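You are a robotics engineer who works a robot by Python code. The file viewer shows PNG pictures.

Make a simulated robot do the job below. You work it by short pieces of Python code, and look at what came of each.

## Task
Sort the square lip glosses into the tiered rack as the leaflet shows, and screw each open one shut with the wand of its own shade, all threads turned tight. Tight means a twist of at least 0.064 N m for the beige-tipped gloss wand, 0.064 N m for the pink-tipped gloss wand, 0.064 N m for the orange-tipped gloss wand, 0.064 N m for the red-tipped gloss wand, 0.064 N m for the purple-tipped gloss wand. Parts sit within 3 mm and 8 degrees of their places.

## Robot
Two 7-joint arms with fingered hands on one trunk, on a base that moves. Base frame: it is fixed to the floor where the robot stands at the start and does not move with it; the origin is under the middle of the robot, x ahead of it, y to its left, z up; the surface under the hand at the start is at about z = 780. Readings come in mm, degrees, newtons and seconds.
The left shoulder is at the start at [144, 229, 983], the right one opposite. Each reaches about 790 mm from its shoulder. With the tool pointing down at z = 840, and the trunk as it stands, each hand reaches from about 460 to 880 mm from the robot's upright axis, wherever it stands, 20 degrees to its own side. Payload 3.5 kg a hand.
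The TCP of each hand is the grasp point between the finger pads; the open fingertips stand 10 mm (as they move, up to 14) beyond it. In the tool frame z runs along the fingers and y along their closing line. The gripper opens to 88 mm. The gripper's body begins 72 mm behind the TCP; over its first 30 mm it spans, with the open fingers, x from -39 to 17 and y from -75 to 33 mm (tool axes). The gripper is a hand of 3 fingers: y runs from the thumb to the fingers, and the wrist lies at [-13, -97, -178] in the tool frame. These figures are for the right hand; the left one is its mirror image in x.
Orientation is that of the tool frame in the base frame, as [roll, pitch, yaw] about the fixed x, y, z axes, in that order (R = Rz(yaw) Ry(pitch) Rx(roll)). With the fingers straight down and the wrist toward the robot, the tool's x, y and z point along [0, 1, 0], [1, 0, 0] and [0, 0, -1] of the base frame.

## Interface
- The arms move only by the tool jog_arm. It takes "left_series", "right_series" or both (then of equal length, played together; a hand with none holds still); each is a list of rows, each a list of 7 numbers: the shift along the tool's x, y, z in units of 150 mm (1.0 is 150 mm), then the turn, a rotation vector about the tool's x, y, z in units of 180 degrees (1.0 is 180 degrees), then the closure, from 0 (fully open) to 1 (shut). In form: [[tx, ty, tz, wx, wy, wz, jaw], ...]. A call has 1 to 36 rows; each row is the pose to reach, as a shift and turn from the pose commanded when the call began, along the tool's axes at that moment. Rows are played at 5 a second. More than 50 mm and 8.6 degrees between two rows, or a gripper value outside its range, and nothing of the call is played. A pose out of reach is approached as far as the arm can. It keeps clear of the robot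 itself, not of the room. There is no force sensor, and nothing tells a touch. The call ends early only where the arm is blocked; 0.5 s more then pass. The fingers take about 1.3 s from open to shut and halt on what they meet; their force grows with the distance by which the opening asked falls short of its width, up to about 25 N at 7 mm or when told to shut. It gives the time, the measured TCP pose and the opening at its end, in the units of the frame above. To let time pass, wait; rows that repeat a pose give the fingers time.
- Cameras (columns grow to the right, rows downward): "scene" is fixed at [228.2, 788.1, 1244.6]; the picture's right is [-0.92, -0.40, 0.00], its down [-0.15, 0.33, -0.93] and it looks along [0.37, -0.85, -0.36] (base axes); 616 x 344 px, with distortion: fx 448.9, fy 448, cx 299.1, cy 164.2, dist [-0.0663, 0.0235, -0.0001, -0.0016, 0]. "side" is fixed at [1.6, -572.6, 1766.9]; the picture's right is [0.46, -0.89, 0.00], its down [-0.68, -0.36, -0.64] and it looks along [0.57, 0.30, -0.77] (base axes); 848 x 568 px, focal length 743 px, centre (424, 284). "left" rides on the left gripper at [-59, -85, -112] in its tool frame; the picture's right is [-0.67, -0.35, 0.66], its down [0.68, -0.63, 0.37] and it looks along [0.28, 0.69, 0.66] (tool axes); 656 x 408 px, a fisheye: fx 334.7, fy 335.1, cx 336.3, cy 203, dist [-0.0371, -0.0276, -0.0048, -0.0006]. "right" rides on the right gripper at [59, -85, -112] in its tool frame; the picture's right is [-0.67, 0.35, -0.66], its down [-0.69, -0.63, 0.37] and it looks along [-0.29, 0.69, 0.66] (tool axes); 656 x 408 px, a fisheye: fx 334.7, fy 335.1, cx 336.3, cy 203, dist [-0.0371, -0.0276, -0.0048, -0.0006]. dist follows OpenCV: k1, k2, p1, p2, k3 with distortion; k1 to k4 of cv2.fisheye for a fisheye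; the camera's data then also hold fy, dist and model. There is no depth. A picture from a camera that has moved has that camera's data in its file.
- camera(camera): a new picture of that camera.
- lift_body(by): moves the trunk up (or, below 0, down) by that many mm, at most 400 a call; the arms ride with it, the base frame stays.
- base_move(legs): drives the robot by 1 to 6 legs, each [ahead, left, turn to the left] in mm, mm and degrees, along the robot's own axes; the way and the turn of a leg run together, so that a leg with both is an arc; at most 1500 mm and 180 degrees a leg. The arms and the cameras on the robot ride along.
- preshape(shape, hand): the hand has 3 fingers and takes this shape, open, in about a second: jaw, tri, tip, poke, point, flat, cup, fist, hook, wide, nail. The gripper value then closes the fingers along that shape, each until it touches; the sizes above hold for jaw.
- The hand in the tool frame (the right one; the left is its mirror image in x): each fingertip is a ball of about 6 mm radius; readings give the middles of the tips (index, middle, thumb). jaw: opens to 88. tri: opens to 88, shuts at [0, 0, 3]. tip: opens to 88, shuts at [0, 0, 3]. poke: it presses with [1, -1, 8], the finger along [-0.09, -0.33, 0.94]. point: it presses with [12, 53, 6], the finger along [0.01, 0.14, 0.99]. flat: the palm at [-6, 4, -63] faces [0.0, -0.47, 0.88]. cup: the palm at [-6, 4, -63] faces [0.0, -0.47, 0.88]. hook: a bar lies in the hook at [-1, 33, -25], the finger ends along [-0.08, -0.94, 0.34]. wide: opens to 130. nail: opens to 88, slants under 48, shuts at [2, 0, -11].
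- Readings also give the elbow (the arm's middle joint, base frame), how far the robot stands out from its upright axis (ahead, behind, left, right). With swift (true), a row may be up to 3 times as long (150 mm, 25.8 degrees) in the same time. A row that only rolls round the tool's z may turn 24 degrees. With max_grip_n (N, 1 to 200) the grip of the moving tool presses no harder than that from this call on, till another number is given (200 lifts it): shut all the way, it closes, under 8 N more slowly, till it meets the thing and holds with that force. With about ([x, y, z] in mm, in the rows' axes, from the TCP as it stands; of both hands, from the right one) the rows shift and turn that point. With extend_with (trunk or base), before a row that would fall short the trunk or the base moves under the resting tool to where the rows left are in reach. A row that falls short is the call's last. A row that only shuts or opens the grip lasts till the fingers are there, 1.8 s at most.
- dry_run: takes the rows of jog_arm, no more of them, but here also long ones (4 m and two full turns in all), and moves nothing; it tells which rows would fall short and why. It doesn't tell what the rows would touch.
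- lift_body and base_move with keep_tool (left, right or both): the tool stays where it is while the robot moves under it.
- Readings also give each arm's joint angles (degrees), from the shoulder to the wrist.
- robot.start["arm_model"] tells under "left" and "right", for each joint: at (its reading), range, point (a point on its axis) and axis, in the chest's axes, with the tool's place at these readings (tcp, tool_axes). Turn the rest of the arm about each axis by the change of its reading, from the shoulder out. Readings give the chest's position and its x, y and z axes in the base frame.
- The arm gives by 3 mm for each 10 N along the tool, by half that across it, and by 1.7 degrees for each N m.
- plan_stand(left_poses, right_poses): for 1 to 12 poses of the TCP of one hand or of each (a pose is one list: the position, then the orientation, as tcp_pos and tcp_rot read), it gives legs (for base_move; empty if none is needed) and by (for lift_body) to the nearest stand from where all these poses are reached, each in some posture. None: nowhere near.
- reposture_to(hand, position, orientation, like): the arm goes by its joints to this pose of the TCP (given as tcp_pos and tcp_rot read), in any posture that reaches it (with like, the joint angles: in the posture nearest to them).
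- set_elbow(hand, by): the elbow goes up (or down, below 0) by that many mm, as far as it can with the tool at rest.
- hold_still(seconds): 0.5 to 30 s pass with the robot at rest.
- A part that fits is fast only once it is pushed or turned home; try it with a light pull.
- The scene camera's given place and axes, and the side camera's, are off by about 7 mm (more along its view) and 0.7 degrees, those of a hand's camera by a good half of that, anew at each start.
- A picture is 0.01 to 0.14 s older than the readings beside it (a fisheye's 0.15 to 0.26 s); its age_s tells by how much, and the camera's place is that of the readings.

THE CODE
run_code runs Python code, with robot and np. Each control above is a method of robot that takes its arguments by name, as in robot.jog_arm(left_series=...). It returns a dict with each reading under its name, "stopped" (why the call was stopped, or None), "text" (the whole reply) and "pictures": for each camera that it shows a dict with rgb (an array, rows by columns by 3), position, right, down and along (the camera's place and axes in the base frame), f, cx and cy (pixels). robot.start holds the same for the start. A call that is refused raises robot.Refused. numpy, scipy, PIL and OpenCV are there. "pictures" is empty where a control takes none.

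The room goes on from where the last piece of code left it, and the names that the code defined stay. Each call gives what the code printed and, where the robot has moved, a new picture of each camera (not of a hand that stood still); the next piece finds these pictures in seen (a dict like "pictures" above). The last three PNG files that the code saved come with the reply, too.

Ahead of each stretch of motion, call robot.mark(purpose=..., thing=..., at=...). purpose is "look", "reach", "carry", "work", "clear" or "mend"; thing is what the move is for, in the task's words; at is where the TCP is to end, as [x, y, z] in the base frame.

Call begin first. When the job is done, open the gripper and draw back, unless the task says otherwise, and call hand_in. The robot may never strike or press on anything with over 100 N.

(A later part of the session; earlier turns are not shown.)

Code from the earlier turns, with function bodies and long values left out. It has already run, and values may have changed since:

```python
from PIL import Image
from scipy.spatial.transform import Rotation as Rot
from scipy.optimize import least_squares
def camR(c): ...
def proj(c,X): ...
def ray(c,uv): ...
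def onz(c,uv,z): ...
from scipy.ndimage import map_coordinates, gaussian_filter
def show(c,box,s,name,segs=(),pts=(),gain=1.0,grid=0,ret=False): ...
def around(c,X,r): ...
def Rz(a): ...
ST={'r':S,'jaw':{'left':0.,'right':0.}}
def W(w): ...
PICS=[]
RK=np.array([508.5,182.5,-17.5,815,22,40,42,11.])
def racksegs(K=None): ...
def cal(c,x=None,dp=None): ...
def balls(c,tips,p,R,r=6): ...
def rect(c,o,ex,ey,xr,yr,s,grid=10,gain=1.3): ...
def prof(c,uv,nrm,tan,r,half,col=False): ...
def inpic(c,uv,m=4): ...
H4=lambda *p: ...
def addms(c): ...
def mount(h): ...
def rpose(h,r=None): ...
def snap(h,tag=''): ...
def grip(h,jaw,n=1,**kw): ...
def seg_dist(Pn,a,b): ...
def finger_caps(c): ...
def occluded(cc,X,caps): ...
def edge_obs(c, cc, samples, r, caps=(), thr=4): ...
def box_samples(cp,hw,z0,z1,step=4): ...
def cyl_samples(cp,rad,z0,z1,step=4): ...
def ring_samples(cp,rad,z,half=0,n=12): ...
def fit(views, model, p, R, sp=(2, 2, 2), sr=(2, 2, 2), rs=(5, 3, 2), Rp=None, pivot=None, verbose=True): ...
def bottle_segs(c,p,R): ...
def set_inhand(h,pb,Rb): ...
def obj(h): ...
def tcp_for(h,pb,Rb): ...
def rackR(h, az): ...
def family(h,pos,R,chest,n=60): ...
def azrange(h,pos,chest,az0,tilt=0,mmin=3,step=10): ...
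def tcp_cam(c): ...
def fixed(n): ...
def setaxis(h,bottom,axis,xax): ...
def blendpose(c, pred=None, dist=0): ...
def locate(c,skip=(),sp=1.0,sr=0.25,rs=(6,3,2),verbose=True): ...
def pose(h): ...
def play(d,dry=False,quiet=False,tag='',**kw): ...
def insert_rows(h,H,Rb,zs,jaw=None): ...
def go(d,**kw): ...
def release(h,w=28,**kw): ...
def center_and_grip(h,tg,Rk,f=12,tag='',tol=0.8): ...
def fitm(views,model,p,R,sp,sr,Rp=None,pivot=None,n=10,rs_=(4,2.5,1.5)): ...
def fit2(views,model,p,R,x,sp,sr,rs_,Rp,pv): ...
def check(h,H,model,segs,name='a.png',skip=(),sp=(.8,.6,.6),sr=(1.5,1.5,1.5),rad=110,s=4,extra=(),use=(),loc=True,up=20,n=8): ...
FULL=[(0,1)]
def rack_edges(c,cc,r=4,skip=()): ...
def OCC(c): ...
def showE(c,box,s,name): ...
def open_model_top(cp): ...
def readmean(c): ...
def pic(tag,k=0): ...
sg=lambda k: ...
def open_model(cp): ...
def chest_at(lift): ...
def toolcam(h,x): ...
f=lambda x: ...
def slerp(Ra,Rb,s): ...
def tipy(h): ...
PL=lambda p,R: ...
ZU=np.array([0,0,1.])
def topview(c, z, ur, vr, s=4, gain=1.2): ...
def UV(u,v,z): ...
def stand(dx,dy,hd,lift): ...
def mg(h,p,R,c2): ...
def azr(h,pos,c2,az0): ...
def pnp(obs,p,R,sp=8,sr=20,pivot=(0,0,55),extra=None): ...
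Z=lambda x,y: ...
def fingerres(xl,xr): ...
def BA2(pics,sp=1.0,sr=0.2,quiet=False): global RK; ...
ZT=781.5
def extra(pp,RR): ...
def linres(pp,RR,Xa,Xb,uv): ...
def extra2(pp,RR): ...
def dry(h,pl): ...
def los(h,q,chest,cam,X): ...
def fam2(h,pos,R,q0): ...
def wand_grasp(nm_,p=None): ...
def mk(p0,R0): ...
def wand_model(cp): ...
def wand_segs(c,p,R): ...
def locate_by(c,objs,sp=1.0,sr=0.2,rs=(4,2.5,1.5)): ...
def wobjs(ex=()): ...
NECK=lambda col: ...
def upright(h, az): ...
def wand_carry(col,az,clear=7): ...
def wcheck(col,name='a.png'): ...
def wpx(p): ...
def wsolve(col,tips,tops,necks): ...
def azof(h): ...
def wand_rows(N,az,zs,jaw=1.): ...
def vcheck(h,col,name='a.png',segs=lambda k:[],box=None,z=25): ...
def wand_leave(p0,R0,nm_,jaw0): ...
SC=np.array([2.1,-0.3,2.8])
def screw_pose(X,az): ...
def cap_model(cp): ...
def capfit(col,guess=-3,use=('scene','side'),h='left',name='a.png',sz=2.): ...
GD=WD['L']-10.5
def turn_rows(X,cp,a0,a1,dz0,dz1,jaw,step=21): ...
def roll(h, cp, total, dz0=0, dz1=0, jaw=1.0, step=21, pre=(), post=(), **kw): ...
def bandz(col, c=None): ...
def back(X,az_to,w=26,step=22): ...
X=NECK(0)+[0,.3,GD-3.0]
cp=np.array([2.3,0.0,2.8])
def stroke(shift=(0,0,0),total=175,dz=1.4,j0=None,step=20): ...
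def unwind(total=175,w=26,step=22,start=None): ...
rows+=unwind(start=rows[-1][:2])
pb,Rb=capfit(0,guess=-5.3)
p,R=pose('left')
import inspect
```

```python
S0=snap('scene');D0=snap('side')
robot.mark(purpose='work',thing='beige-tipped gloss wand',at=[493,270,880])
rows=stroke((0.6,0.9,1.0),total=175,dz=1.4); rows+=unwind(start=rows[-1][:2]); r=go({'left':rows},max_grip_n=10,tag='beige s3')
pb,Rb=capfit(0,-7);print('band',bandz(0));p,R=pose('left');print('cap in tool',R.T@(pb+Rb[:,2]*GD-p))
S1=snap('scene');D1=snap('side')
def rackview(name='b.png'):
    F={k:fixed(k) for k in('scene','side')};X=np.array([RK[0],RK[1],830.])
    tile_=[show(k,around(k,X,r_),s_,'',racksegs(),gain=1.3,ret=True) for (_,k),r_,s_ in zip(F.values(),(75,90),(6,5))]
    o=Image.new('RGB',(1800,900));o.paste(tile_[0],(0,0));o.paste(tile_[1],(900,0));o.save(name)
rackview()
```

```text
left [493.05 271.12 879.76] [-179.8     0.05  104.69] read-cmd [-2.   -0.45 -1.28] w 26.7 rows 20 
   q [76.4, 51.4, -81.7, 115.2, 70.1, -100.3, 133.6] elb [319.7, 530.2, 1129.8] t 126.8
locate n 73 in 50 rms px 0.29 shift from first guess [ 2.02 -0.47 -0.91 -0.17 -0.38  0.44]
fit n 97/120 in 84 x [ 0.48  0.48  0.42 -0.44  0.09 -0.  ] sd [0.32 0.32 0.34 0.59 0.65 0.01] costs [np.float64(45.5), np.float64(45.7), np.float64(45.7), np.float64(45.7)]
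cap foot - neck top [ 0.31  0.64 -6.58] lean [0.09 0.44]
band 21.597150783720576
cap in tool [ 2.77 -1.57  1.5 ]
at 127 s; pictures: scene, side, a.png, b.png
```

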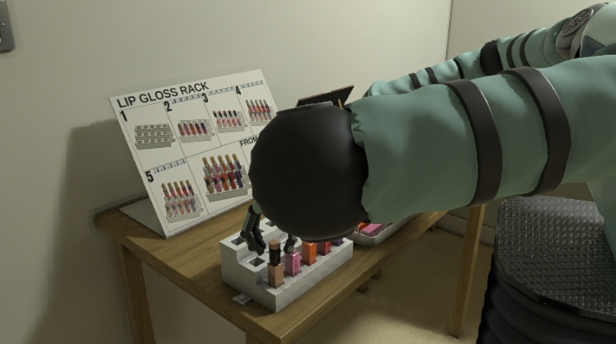

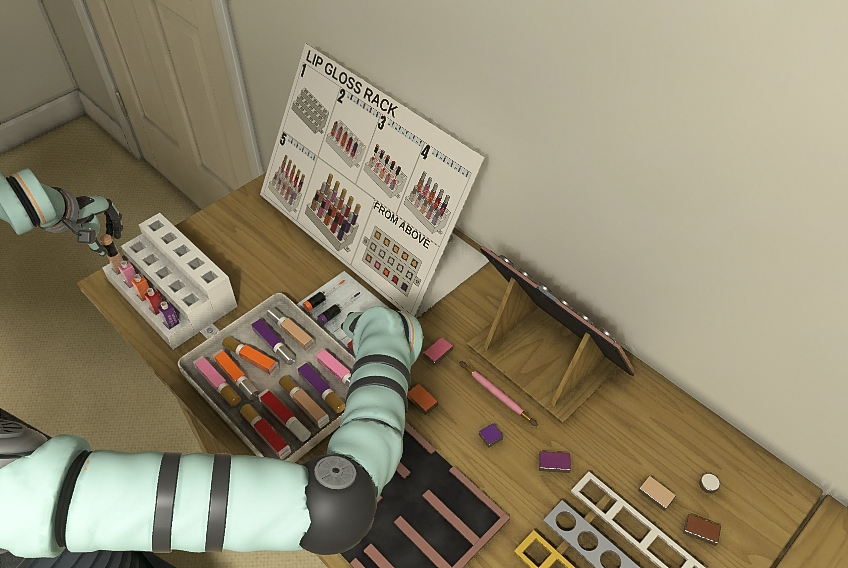

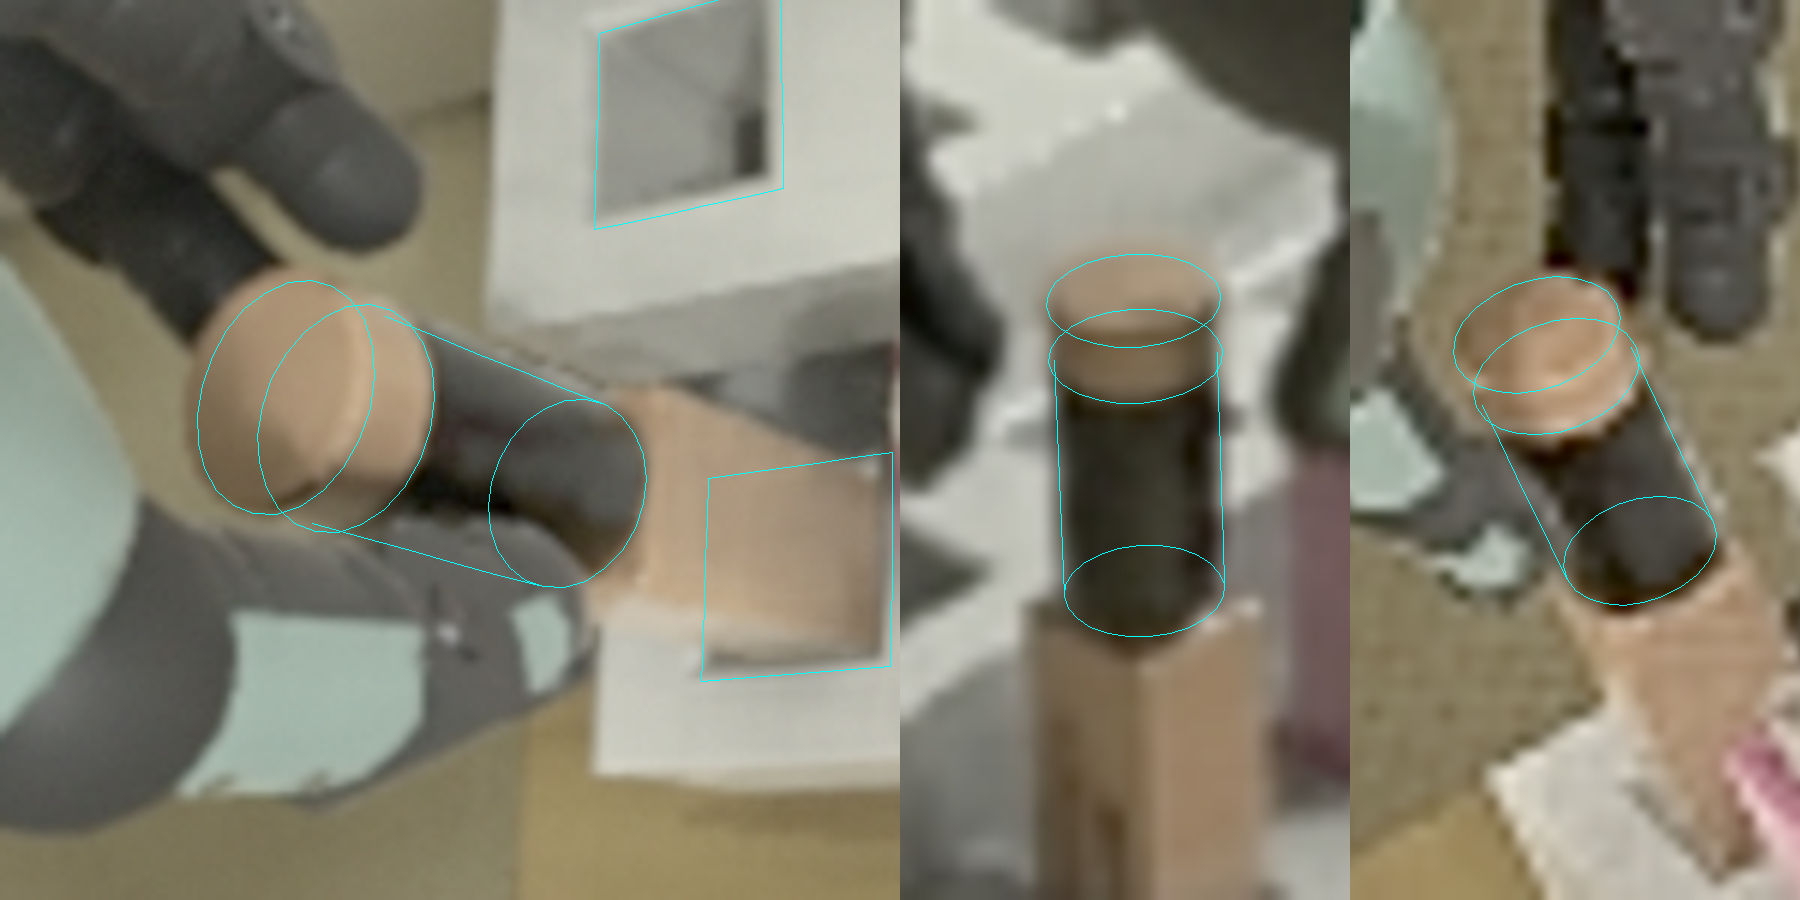

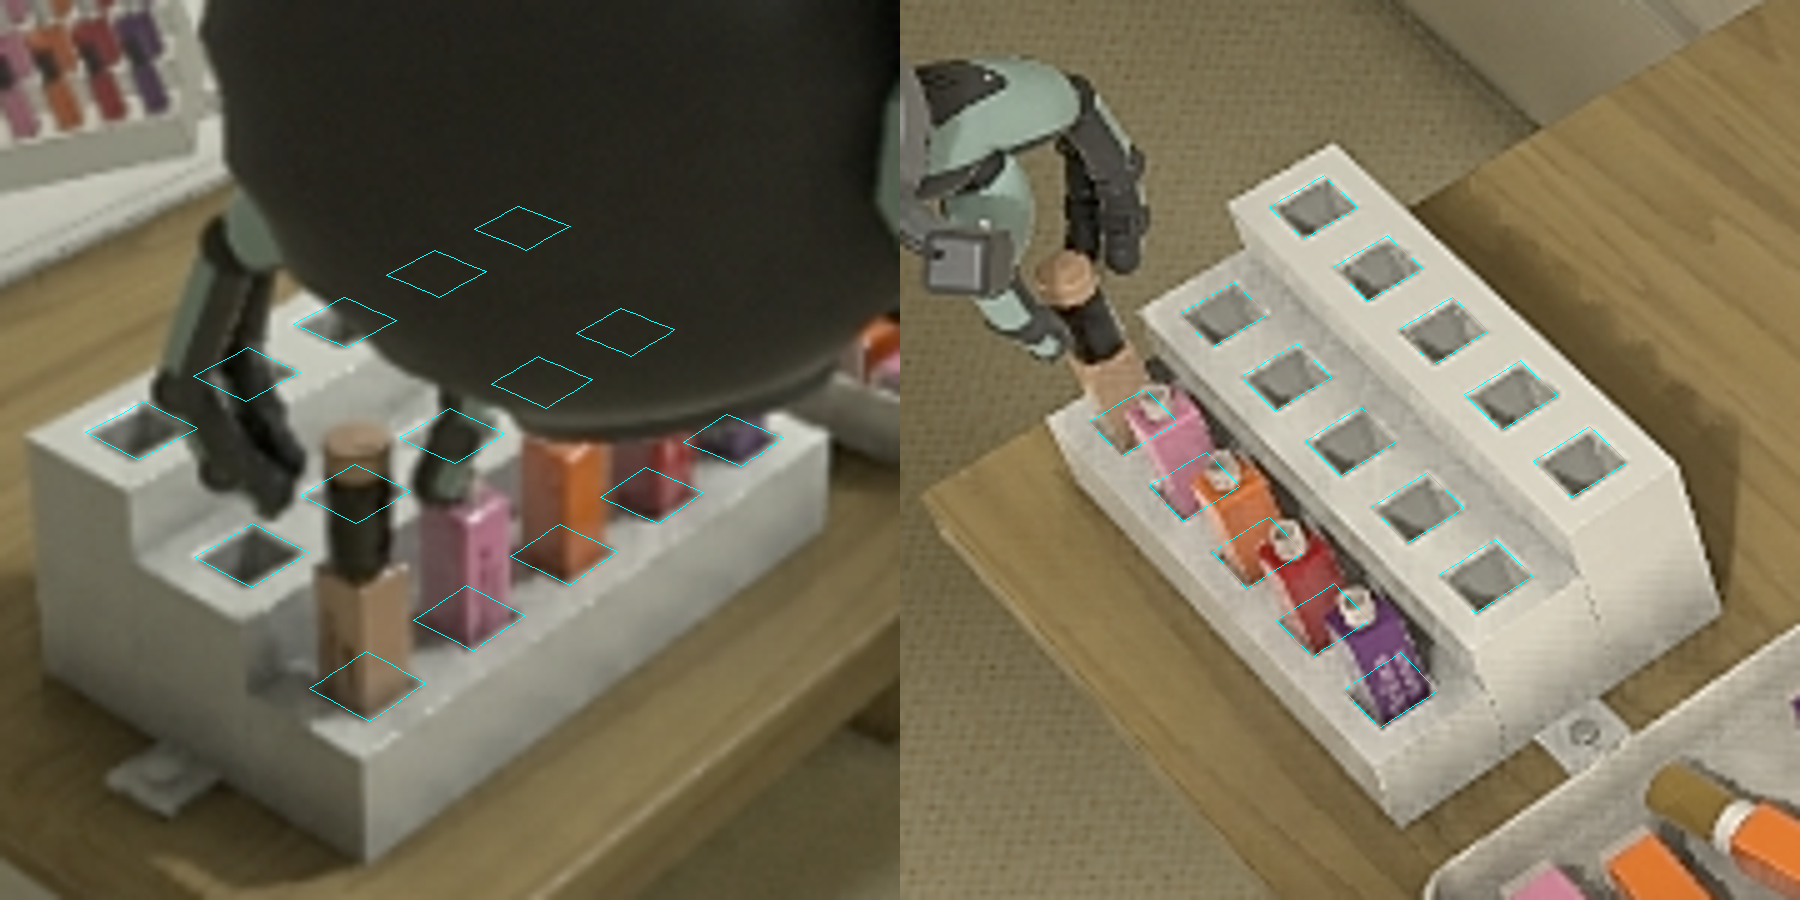

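```python
robot.mark(purpose='work',thing='beige-tipped gloss wand',at=[493,271,880])
rows=stroke((0.3,-0.9,-0.8),total=175,dz=0.8); rows+=unwind(start=rows[-1][:2]); r=go({'left':rows},max_grip_n=12,tag='beige s4')
pb,Rb=capfit(0,-7.5);print('band',bandz(0),bandz(0),bandz(0));p,R=pose('left');print('cap in tool',R.T@(pb+Rb[:,2]*GD-p))
S2=snap('scene');D2=snap('side')
def cmpS(L,col,name='b.png',z=10,r_=32,s_=12):
    X=NECK(col)+[0,0,z];ims=[show(cal(c),around(cal(c),X,r_),s_,'',gain=1.6,ret=True) for c in L]
    w=ims[0].width;ims=[i.crop((w//4,0,w*3//4,w)) for i in ims];o=Image.new('RGB',(w//2*len(ims),w))
    for k,i in enumerate(ims): o.paste(i,(k*w//2,0))
    o.save(name)
cmpS([S0,S1,S2],0)
```

```text
left [493.55 271.41 878.79] [-179.83    0.11  105.14] read-cmd [-2.12  1.57 -0.78] w 26.7 rows 20 
   q [76.2, 51.2, -81.7, 115.1, 70.1, -100.4, 133.6] elb [322.9, 531.9, 1128.0] t 132.4
locate n 77 in 47 rms px 0.34 shift from first guess [-0.68  0.06  0.1  -0.08 -0.16  0.01]
fit n 97/120 in 84 x [ 0.74  1.2   0.58 -0.34  0.38 -0.  ] sd [0.32 0.31 0.31 0.62 0.64 0.01] costs [np.float64(45.6), np.float64(49.5), np.float64(49.5), np.float64(50.2)]
cap foot - neck top [ 0.36  1.41 -6.92] lean [0.38 0.34]
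band 20.712295013224857 20.722450781216864 20.748091747194092
cap in tool [2.3  0.83 1.77]
at 132 s; pictures: scene, side, a.png, b.png
```

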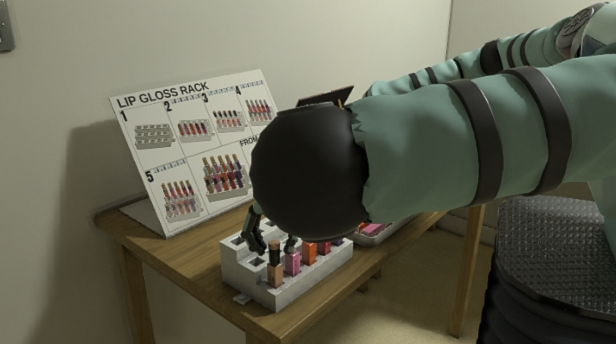

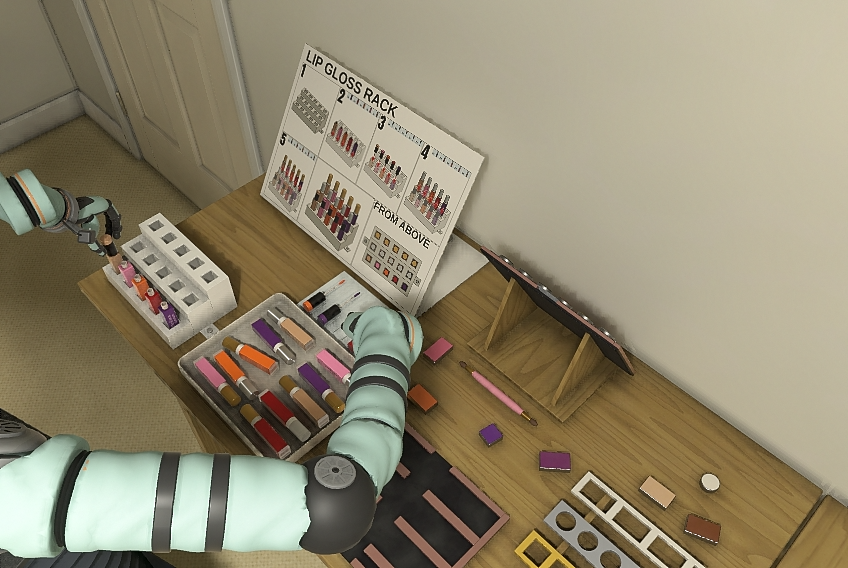

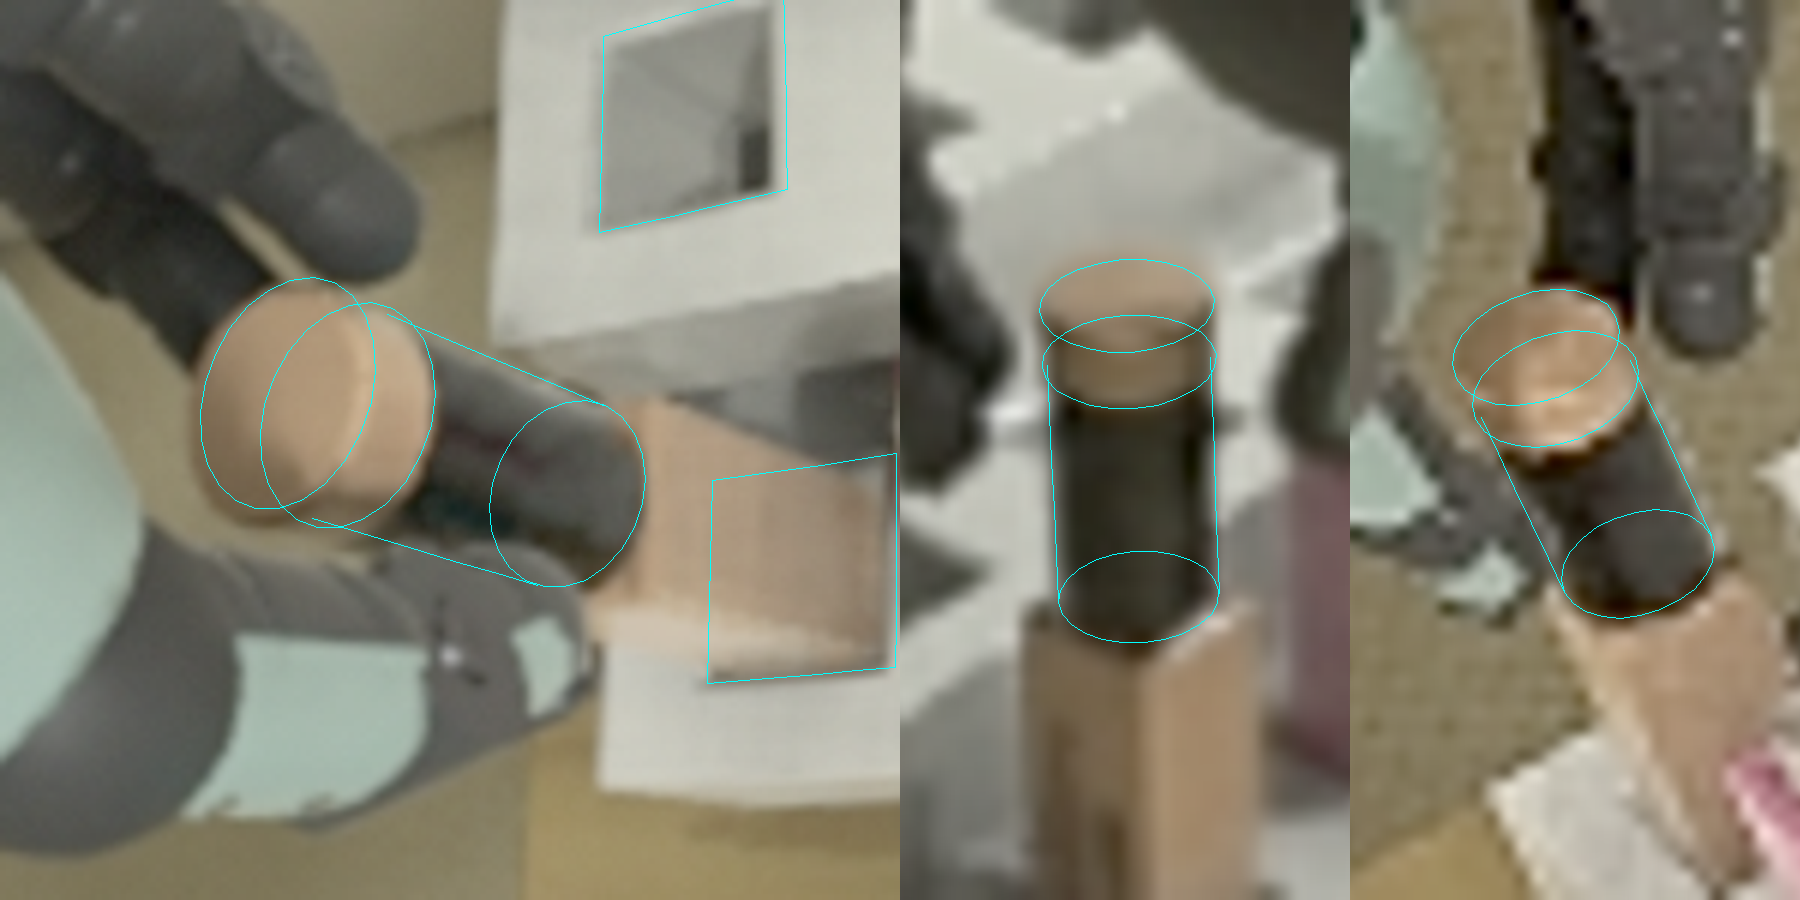

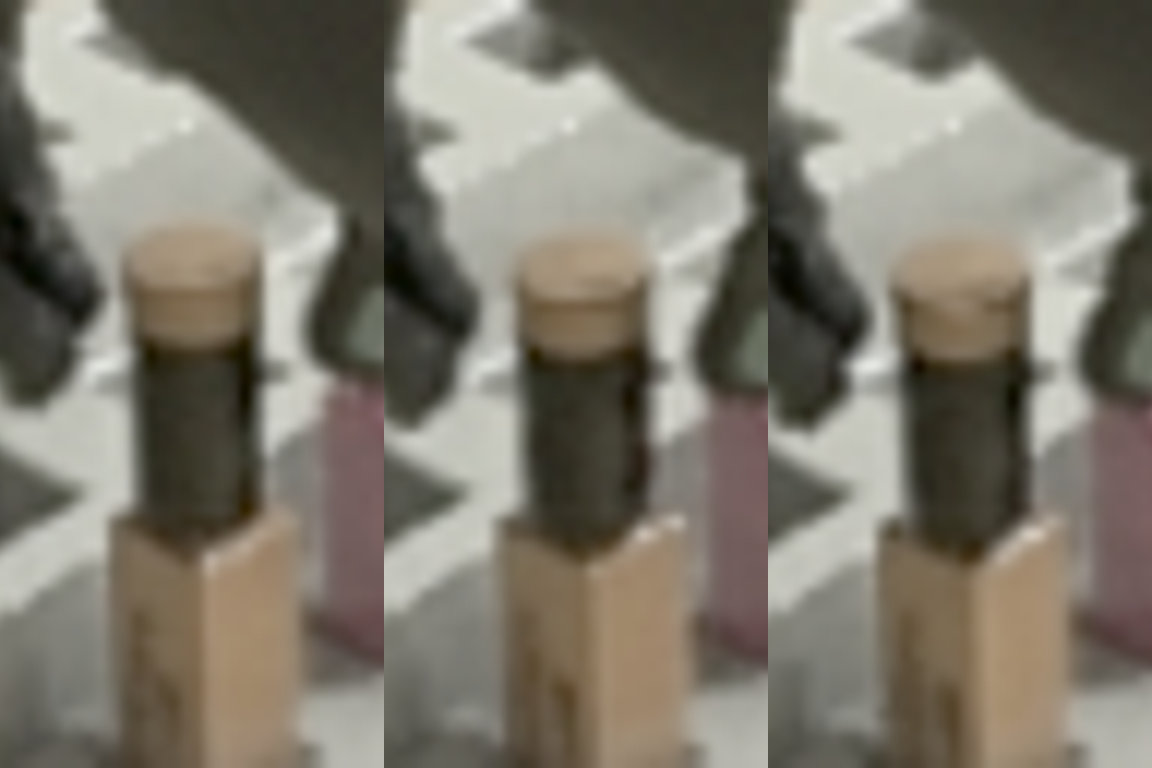

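```python
def reg(a,b,X,r=(7,6),rng=3):
    # subpixel shift of the patch round X from picture a to picture b
    u,v=proj(cal(a),X)[0];gx,gy=np.meshgrid(np.arange(-r[0],r[0]+.1,.5),np.arange(-r[1],r[1]+.1,.5))
    A=gaussian_filter(a['rgb'].astype(float),(.6,.6,0));B=gaussian_filter(b['rgb'].astype(float),(.6,.6,0))
    def S(I,du,dv): 
        V=np.stack([map_coordinates(I[...,j],[v+gy+dv,u+gx+du],order=1) for j in range(3)],-1);return (V/V.mean()).ravel()
    a0=S(A,0,0);o=min((least_squares(lambda x:S(B,*x)-a0,x0,diff_step=None,x_scale=1,loss='soft_l1',f_scale=.1) for x0 in([.1,.1],[.1,1.1],[-.6,.6])),key=lambda o:o.cost);return o.x
def relcap(a,b,col):
    N=NECK(col);cc=cal(a);d=cc['position']-N;d[2]=0;d/=np.linalg.norm(d)
    s1=reg(a,b,N+d*8+[0,0,23],(4,5));s2=reg(a,b,N+d*9+[0,0,-10],(6,4));k=1/abs((proj(cc,N+ZU)-proj(cc,N))[0][1])
    print('band',s1,'shoulder',s2,'cap sank by mm',round((s1[1]-s2[1])*k,2))
relcap(S0,S1,0);relcap(S1,S2,0);relcap(S2,snap('scene'),0)
L=[c for c in PICS if c['name']=='left' and c['tag'].startswith('beige s')]+[]
print([c['tag'] for c in PICS[-8:]])
ims=[show(cal(c),around(cal(c),NECK(0)+[0,0,5],60),7,'',gain=1.8,ret=True) for c in L[-2:]]
o=Image.new('RGB',(1680,840));o.paste(ims[0],(0,0));o.paste(ims[1],(840,0));o.save('a.png')
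```

```text
band [0.29 0.82] shoulder [0.73 0.34] cap sank by mm 0.87
band [-0.26  0.33] shoulder [-0.31  0.3 ] cap sank by mm 0.05
band [-0.  0.] shoulder [-0.   -0.01] cap sank by mm 0.02
['over beige cap', 'round beige cap', 'cap held', 'turn1', 'back1', 'back2', 'beige s3', 'beige s4']
at 132 s; pictures: a.png
```

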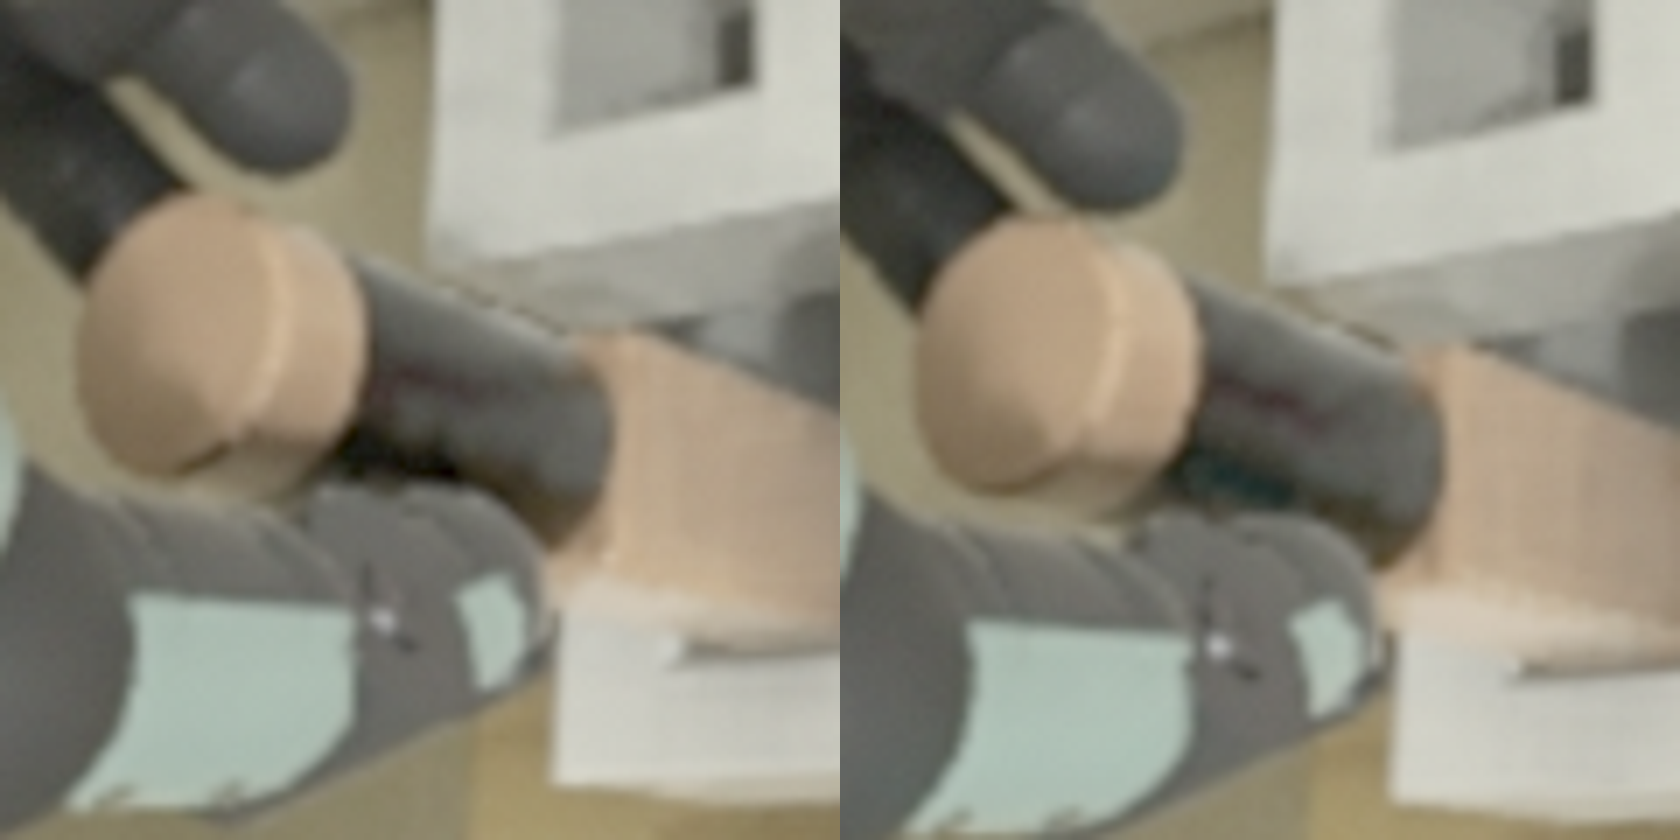

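```python
robot.mark(purpose='work',thing='beige-tipped gloss wand',at=[493,271,879])
rows=stroke((0,0,0),total=45,dz=0,step=15); r=go({'left':rows},max_grip_n=16,tag='beige s5')
A=[snap('left') for _ in range(4)];ra=dict(ST['r']);print(r['left_fingertips'],r['left_tcp_rot'])
robot.mark(purpose='clear',thing='beige-tipped gloss wand',at=[493,271,879])
r=robot.jog_arm(left_series=[[0,0,0,0,0,0,W(26)]]);ST['r']=r;ST['jaw']['left']=W(26);print(r['left_fingertips'],r['left_tcp_rot'],r['left_tcp_pos'],r['t'])
B=[snap('left') for _ in range(4)]
Ia=np.mean([c['rgb'] for c in A[1:]],0);Ib=np.mean([c['rgb'] for c in B[1:]],0)
o=Image.fromarray(np.vstack([Ia,Ib]).astype(np.uint8)).resize((656*2,816*2),Image.BICUBIC);o.save('a.png')
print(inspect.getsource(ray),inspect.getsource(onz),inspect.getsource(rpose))
```

```text
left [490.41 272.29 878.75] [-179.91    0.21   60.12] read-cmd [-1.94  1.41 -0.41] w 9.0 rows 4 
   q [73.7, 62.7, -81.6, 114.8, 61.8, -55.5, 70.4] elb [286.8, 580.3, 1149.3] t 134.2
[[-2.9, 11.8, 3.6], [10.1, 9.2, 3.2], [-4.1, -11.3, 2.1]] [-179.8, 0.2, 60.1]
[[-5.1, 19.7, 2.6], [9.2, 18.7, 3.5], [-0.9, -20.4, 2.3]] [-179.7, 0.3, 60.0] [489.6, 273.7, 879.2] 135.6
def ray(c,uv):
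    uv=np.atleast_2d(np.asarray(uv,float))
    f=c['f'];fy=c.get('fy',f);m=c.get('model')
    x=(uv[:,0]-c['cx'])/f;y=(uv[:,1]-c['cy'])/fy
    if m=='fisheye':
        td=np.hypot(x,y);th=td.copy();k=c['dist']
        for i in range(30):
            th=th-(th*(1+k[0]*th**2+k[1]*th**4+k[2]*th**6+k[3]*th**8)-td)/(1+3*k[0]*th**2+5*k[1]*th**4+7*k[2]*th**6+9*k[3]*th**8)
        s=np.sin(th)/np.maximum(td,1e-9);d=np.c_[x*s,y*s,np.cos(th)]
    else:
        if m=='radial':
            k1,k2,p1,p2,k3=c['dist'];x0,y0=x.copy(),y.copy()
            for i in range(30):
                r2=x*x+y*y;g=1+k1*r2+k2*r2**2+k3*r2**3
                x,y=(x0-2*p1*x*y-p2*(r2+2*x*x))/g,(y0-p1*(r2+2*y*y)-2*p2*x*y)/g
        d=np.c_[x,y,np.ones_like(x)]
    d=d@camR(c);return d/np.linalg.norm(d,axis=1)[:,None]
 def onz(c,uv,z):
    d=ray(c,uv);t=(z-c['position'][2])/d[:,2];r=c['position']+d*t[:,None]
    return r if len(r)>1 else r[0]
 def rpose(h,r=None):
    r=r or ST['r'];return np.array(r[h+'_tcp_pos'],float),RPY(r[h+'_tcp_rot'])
at 136 s; pictures: scene, left, side, a.png
```

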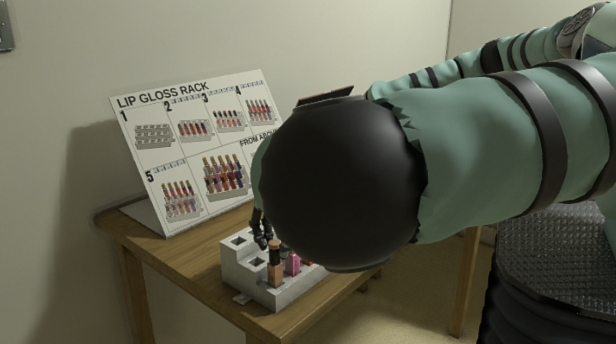

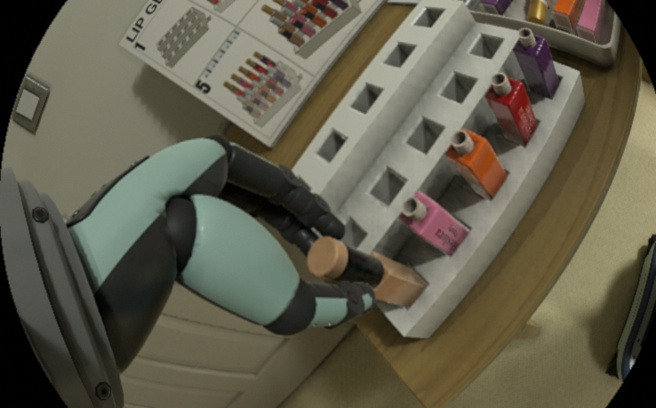

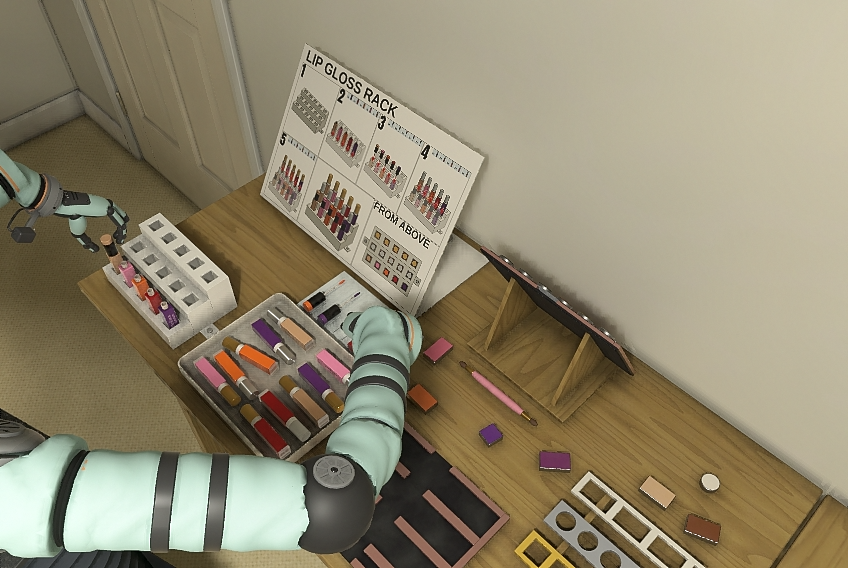

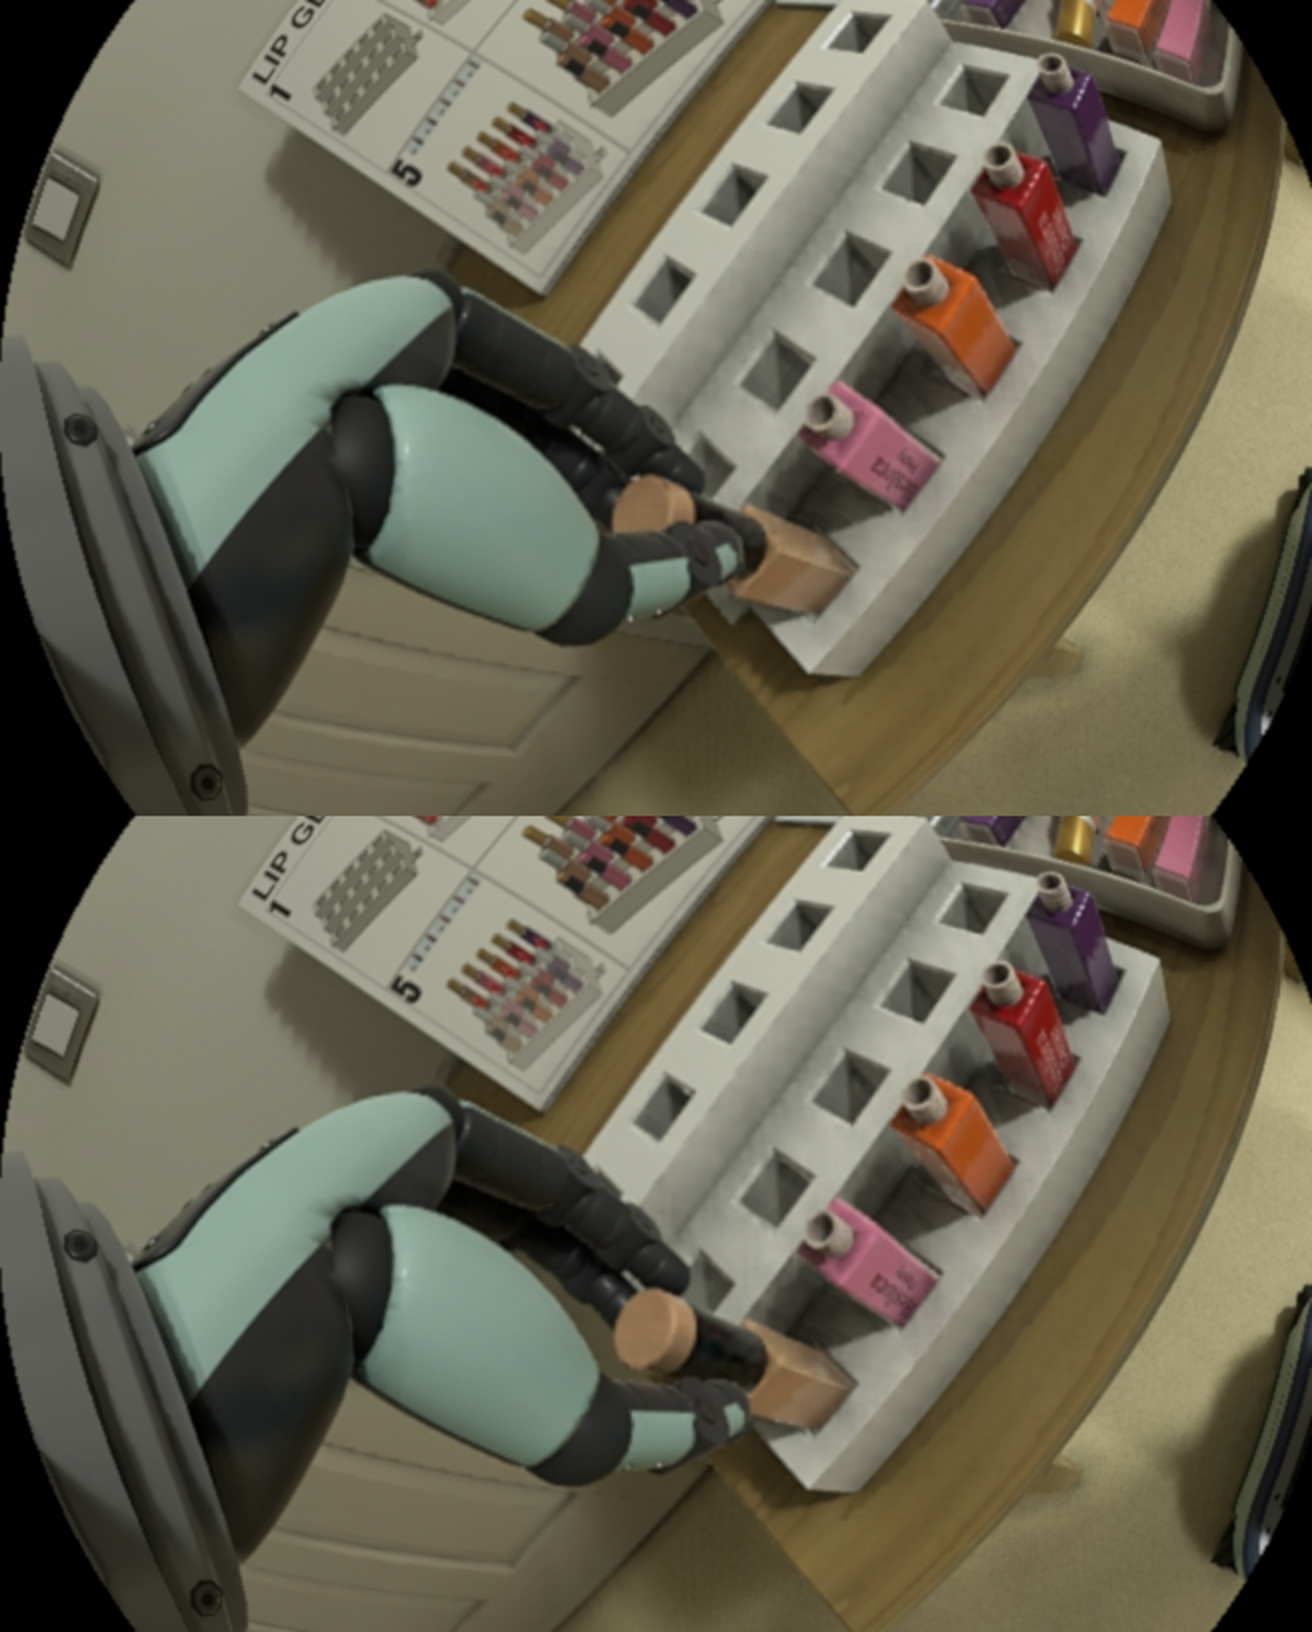

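```python
import cv2
def spring(A,B,name='a.png'):
    g=lambda L:(lambda I:(I-gaussian_filter(I,6))/(gaussian_filter(I,12)+20))(np.mean([c['rgb'] for c in L],0).mean(2))
    ga,gb=[np.clip(128+260*g(L),0,255).astype(np.uint8) for L in(A,B)]
    c=cal(A[-1]);m=np.zeros(ga.shape,np.uint8);yy,xx=np.mgrid[:408,:656];m[np.hypot(xx-336,yy-203)<325]=255
    hand=np.array([(0,150),(70,195),(140,145),(215,120),(300,160),(385,235),(440,275),(430,320),(300,345),(180,310),(140,408),(0,408)])
    if A[0]['name']=='right': hand=np.c_[672-hand[:,0],hand[:,1]]
    cv2.fillPoly(m,[hand],0)
    p0=cv2.goodFeaturesToTrack(ga,400,.02,7,mask=m);p1,st,er=cv2.calcOpticalFlowPyrLK(ga,gb,p0,None,winSize=(13,13),maxLevel=1,criteria=(3,50,.001));p0=p0[:,0].astype(float);p1=p1[:,0].astype(float)
    d=ray(c,p0);C=c['position'];t=np.zeros(len(d))
    for i,dd in enumerate(d):
        X=C+dd*(815-C[2])/dd[2] if dd[2]<-.05 else C+dd*600;u_,v_=Rz(RK[2])[:2,:2].T@(X[:2]-RK[:2])
        t[i]=min(np.linalg.norm(X-C),420)
        X=C+dd*(ZT-C[2])/dd[2] if dd[2]<-.05 else C+dd*600;a_,b_=Rz(RK[2])[:2,:2].T@(X[:2]-RK[:2])
        if a_<-105 or b_>150: t[i]=900 if dd[2]<-.3 else 500
    X=C+d*t[:,None];M=camR(c)
    def f(x):
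        k=dict(c);k['position']=C+x[:3];Q=Rot.from_rotvec(np.radians(x[3:])).as_matrix();k['right'],k['down'],k['along']=M@Q.T
        return (proj(k,X)-p1).ravel()
    o=least_squares(f,np.zeros(6),loss='cauchy',f_scale=.12);J=o.jac;sd=np.sqrt(np.diag(np.linalg.inv(J.T@J)))*.12
    Q=Rot.from_rotvec(np.radians(o.x[3:])).as_matrix();P_=A[-1]['tcp'][0]
    print('n',len(X),'med px',np.median(abs(o.fun)),'tcp shift',C+o.x[:3]+Q@(P_-C)-P_,'turn deg x100',o.x[3:]*100,'sd',sd[3:]*100,'twist Nm',round(-o.x[5]/1.7,3));return o.x
spring(A[1:],B[1:]);spring(A[:1],A[3:]);spring(B[:1],B[3:])
relcap(S2,snap('scene'),0)
```

```text
n 337 med px 0.06294165550535524 tcp shift [-0.4  -0.1   0.53] turn deg x100 [-13.81  15.71  -7.03] sd [0.78 0.56 0.5 ] twist Nm 0.041
n 342 med px 0.0075201569798224455 tcp shift [ 0. -0.  0.] turn deg x100 [ 0.05  0.07 -0.03] sd [0.46 0.36 0.34] twist Nm 0.0
n 372 med px 0.008682545151231125 tcp shift [ 0.  0. -0.] turn deg x100 [-0.21  0.06 -0.13] sd [0.45 0.35 0.33] twist Nm 0.001
band [-0.77 -0.91] shoulder [-0.19 -0.31] cap sank by mm -1.08
at 136 s; pictures: none, as the robot has not moved
```

```python
L=[[c for c in PICS if c['tag']==t and c['name']=='left'][-1] for t in('round beige cap','back1','back2','beige s3','beige s4')]+[B[-1]]
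o=Image.new('RGB',(1800,1200))
for k,c in enumerate(L):
    cc=locate(c,skip=FULL,verbose=False) if 'dp' not in c else cal(c)
    im=show(cc,around(cc,NECK(0)+[0,0,-6],30),10,'',gain=1.8,ret=True);o.paste(im,((k%3)*600,(k//3)*600))
o.save('a.png')
cmpS([S0,S1,S2,snap('scene')],0)
```

```text
at 136 s; pictures: a.png, b.png
```

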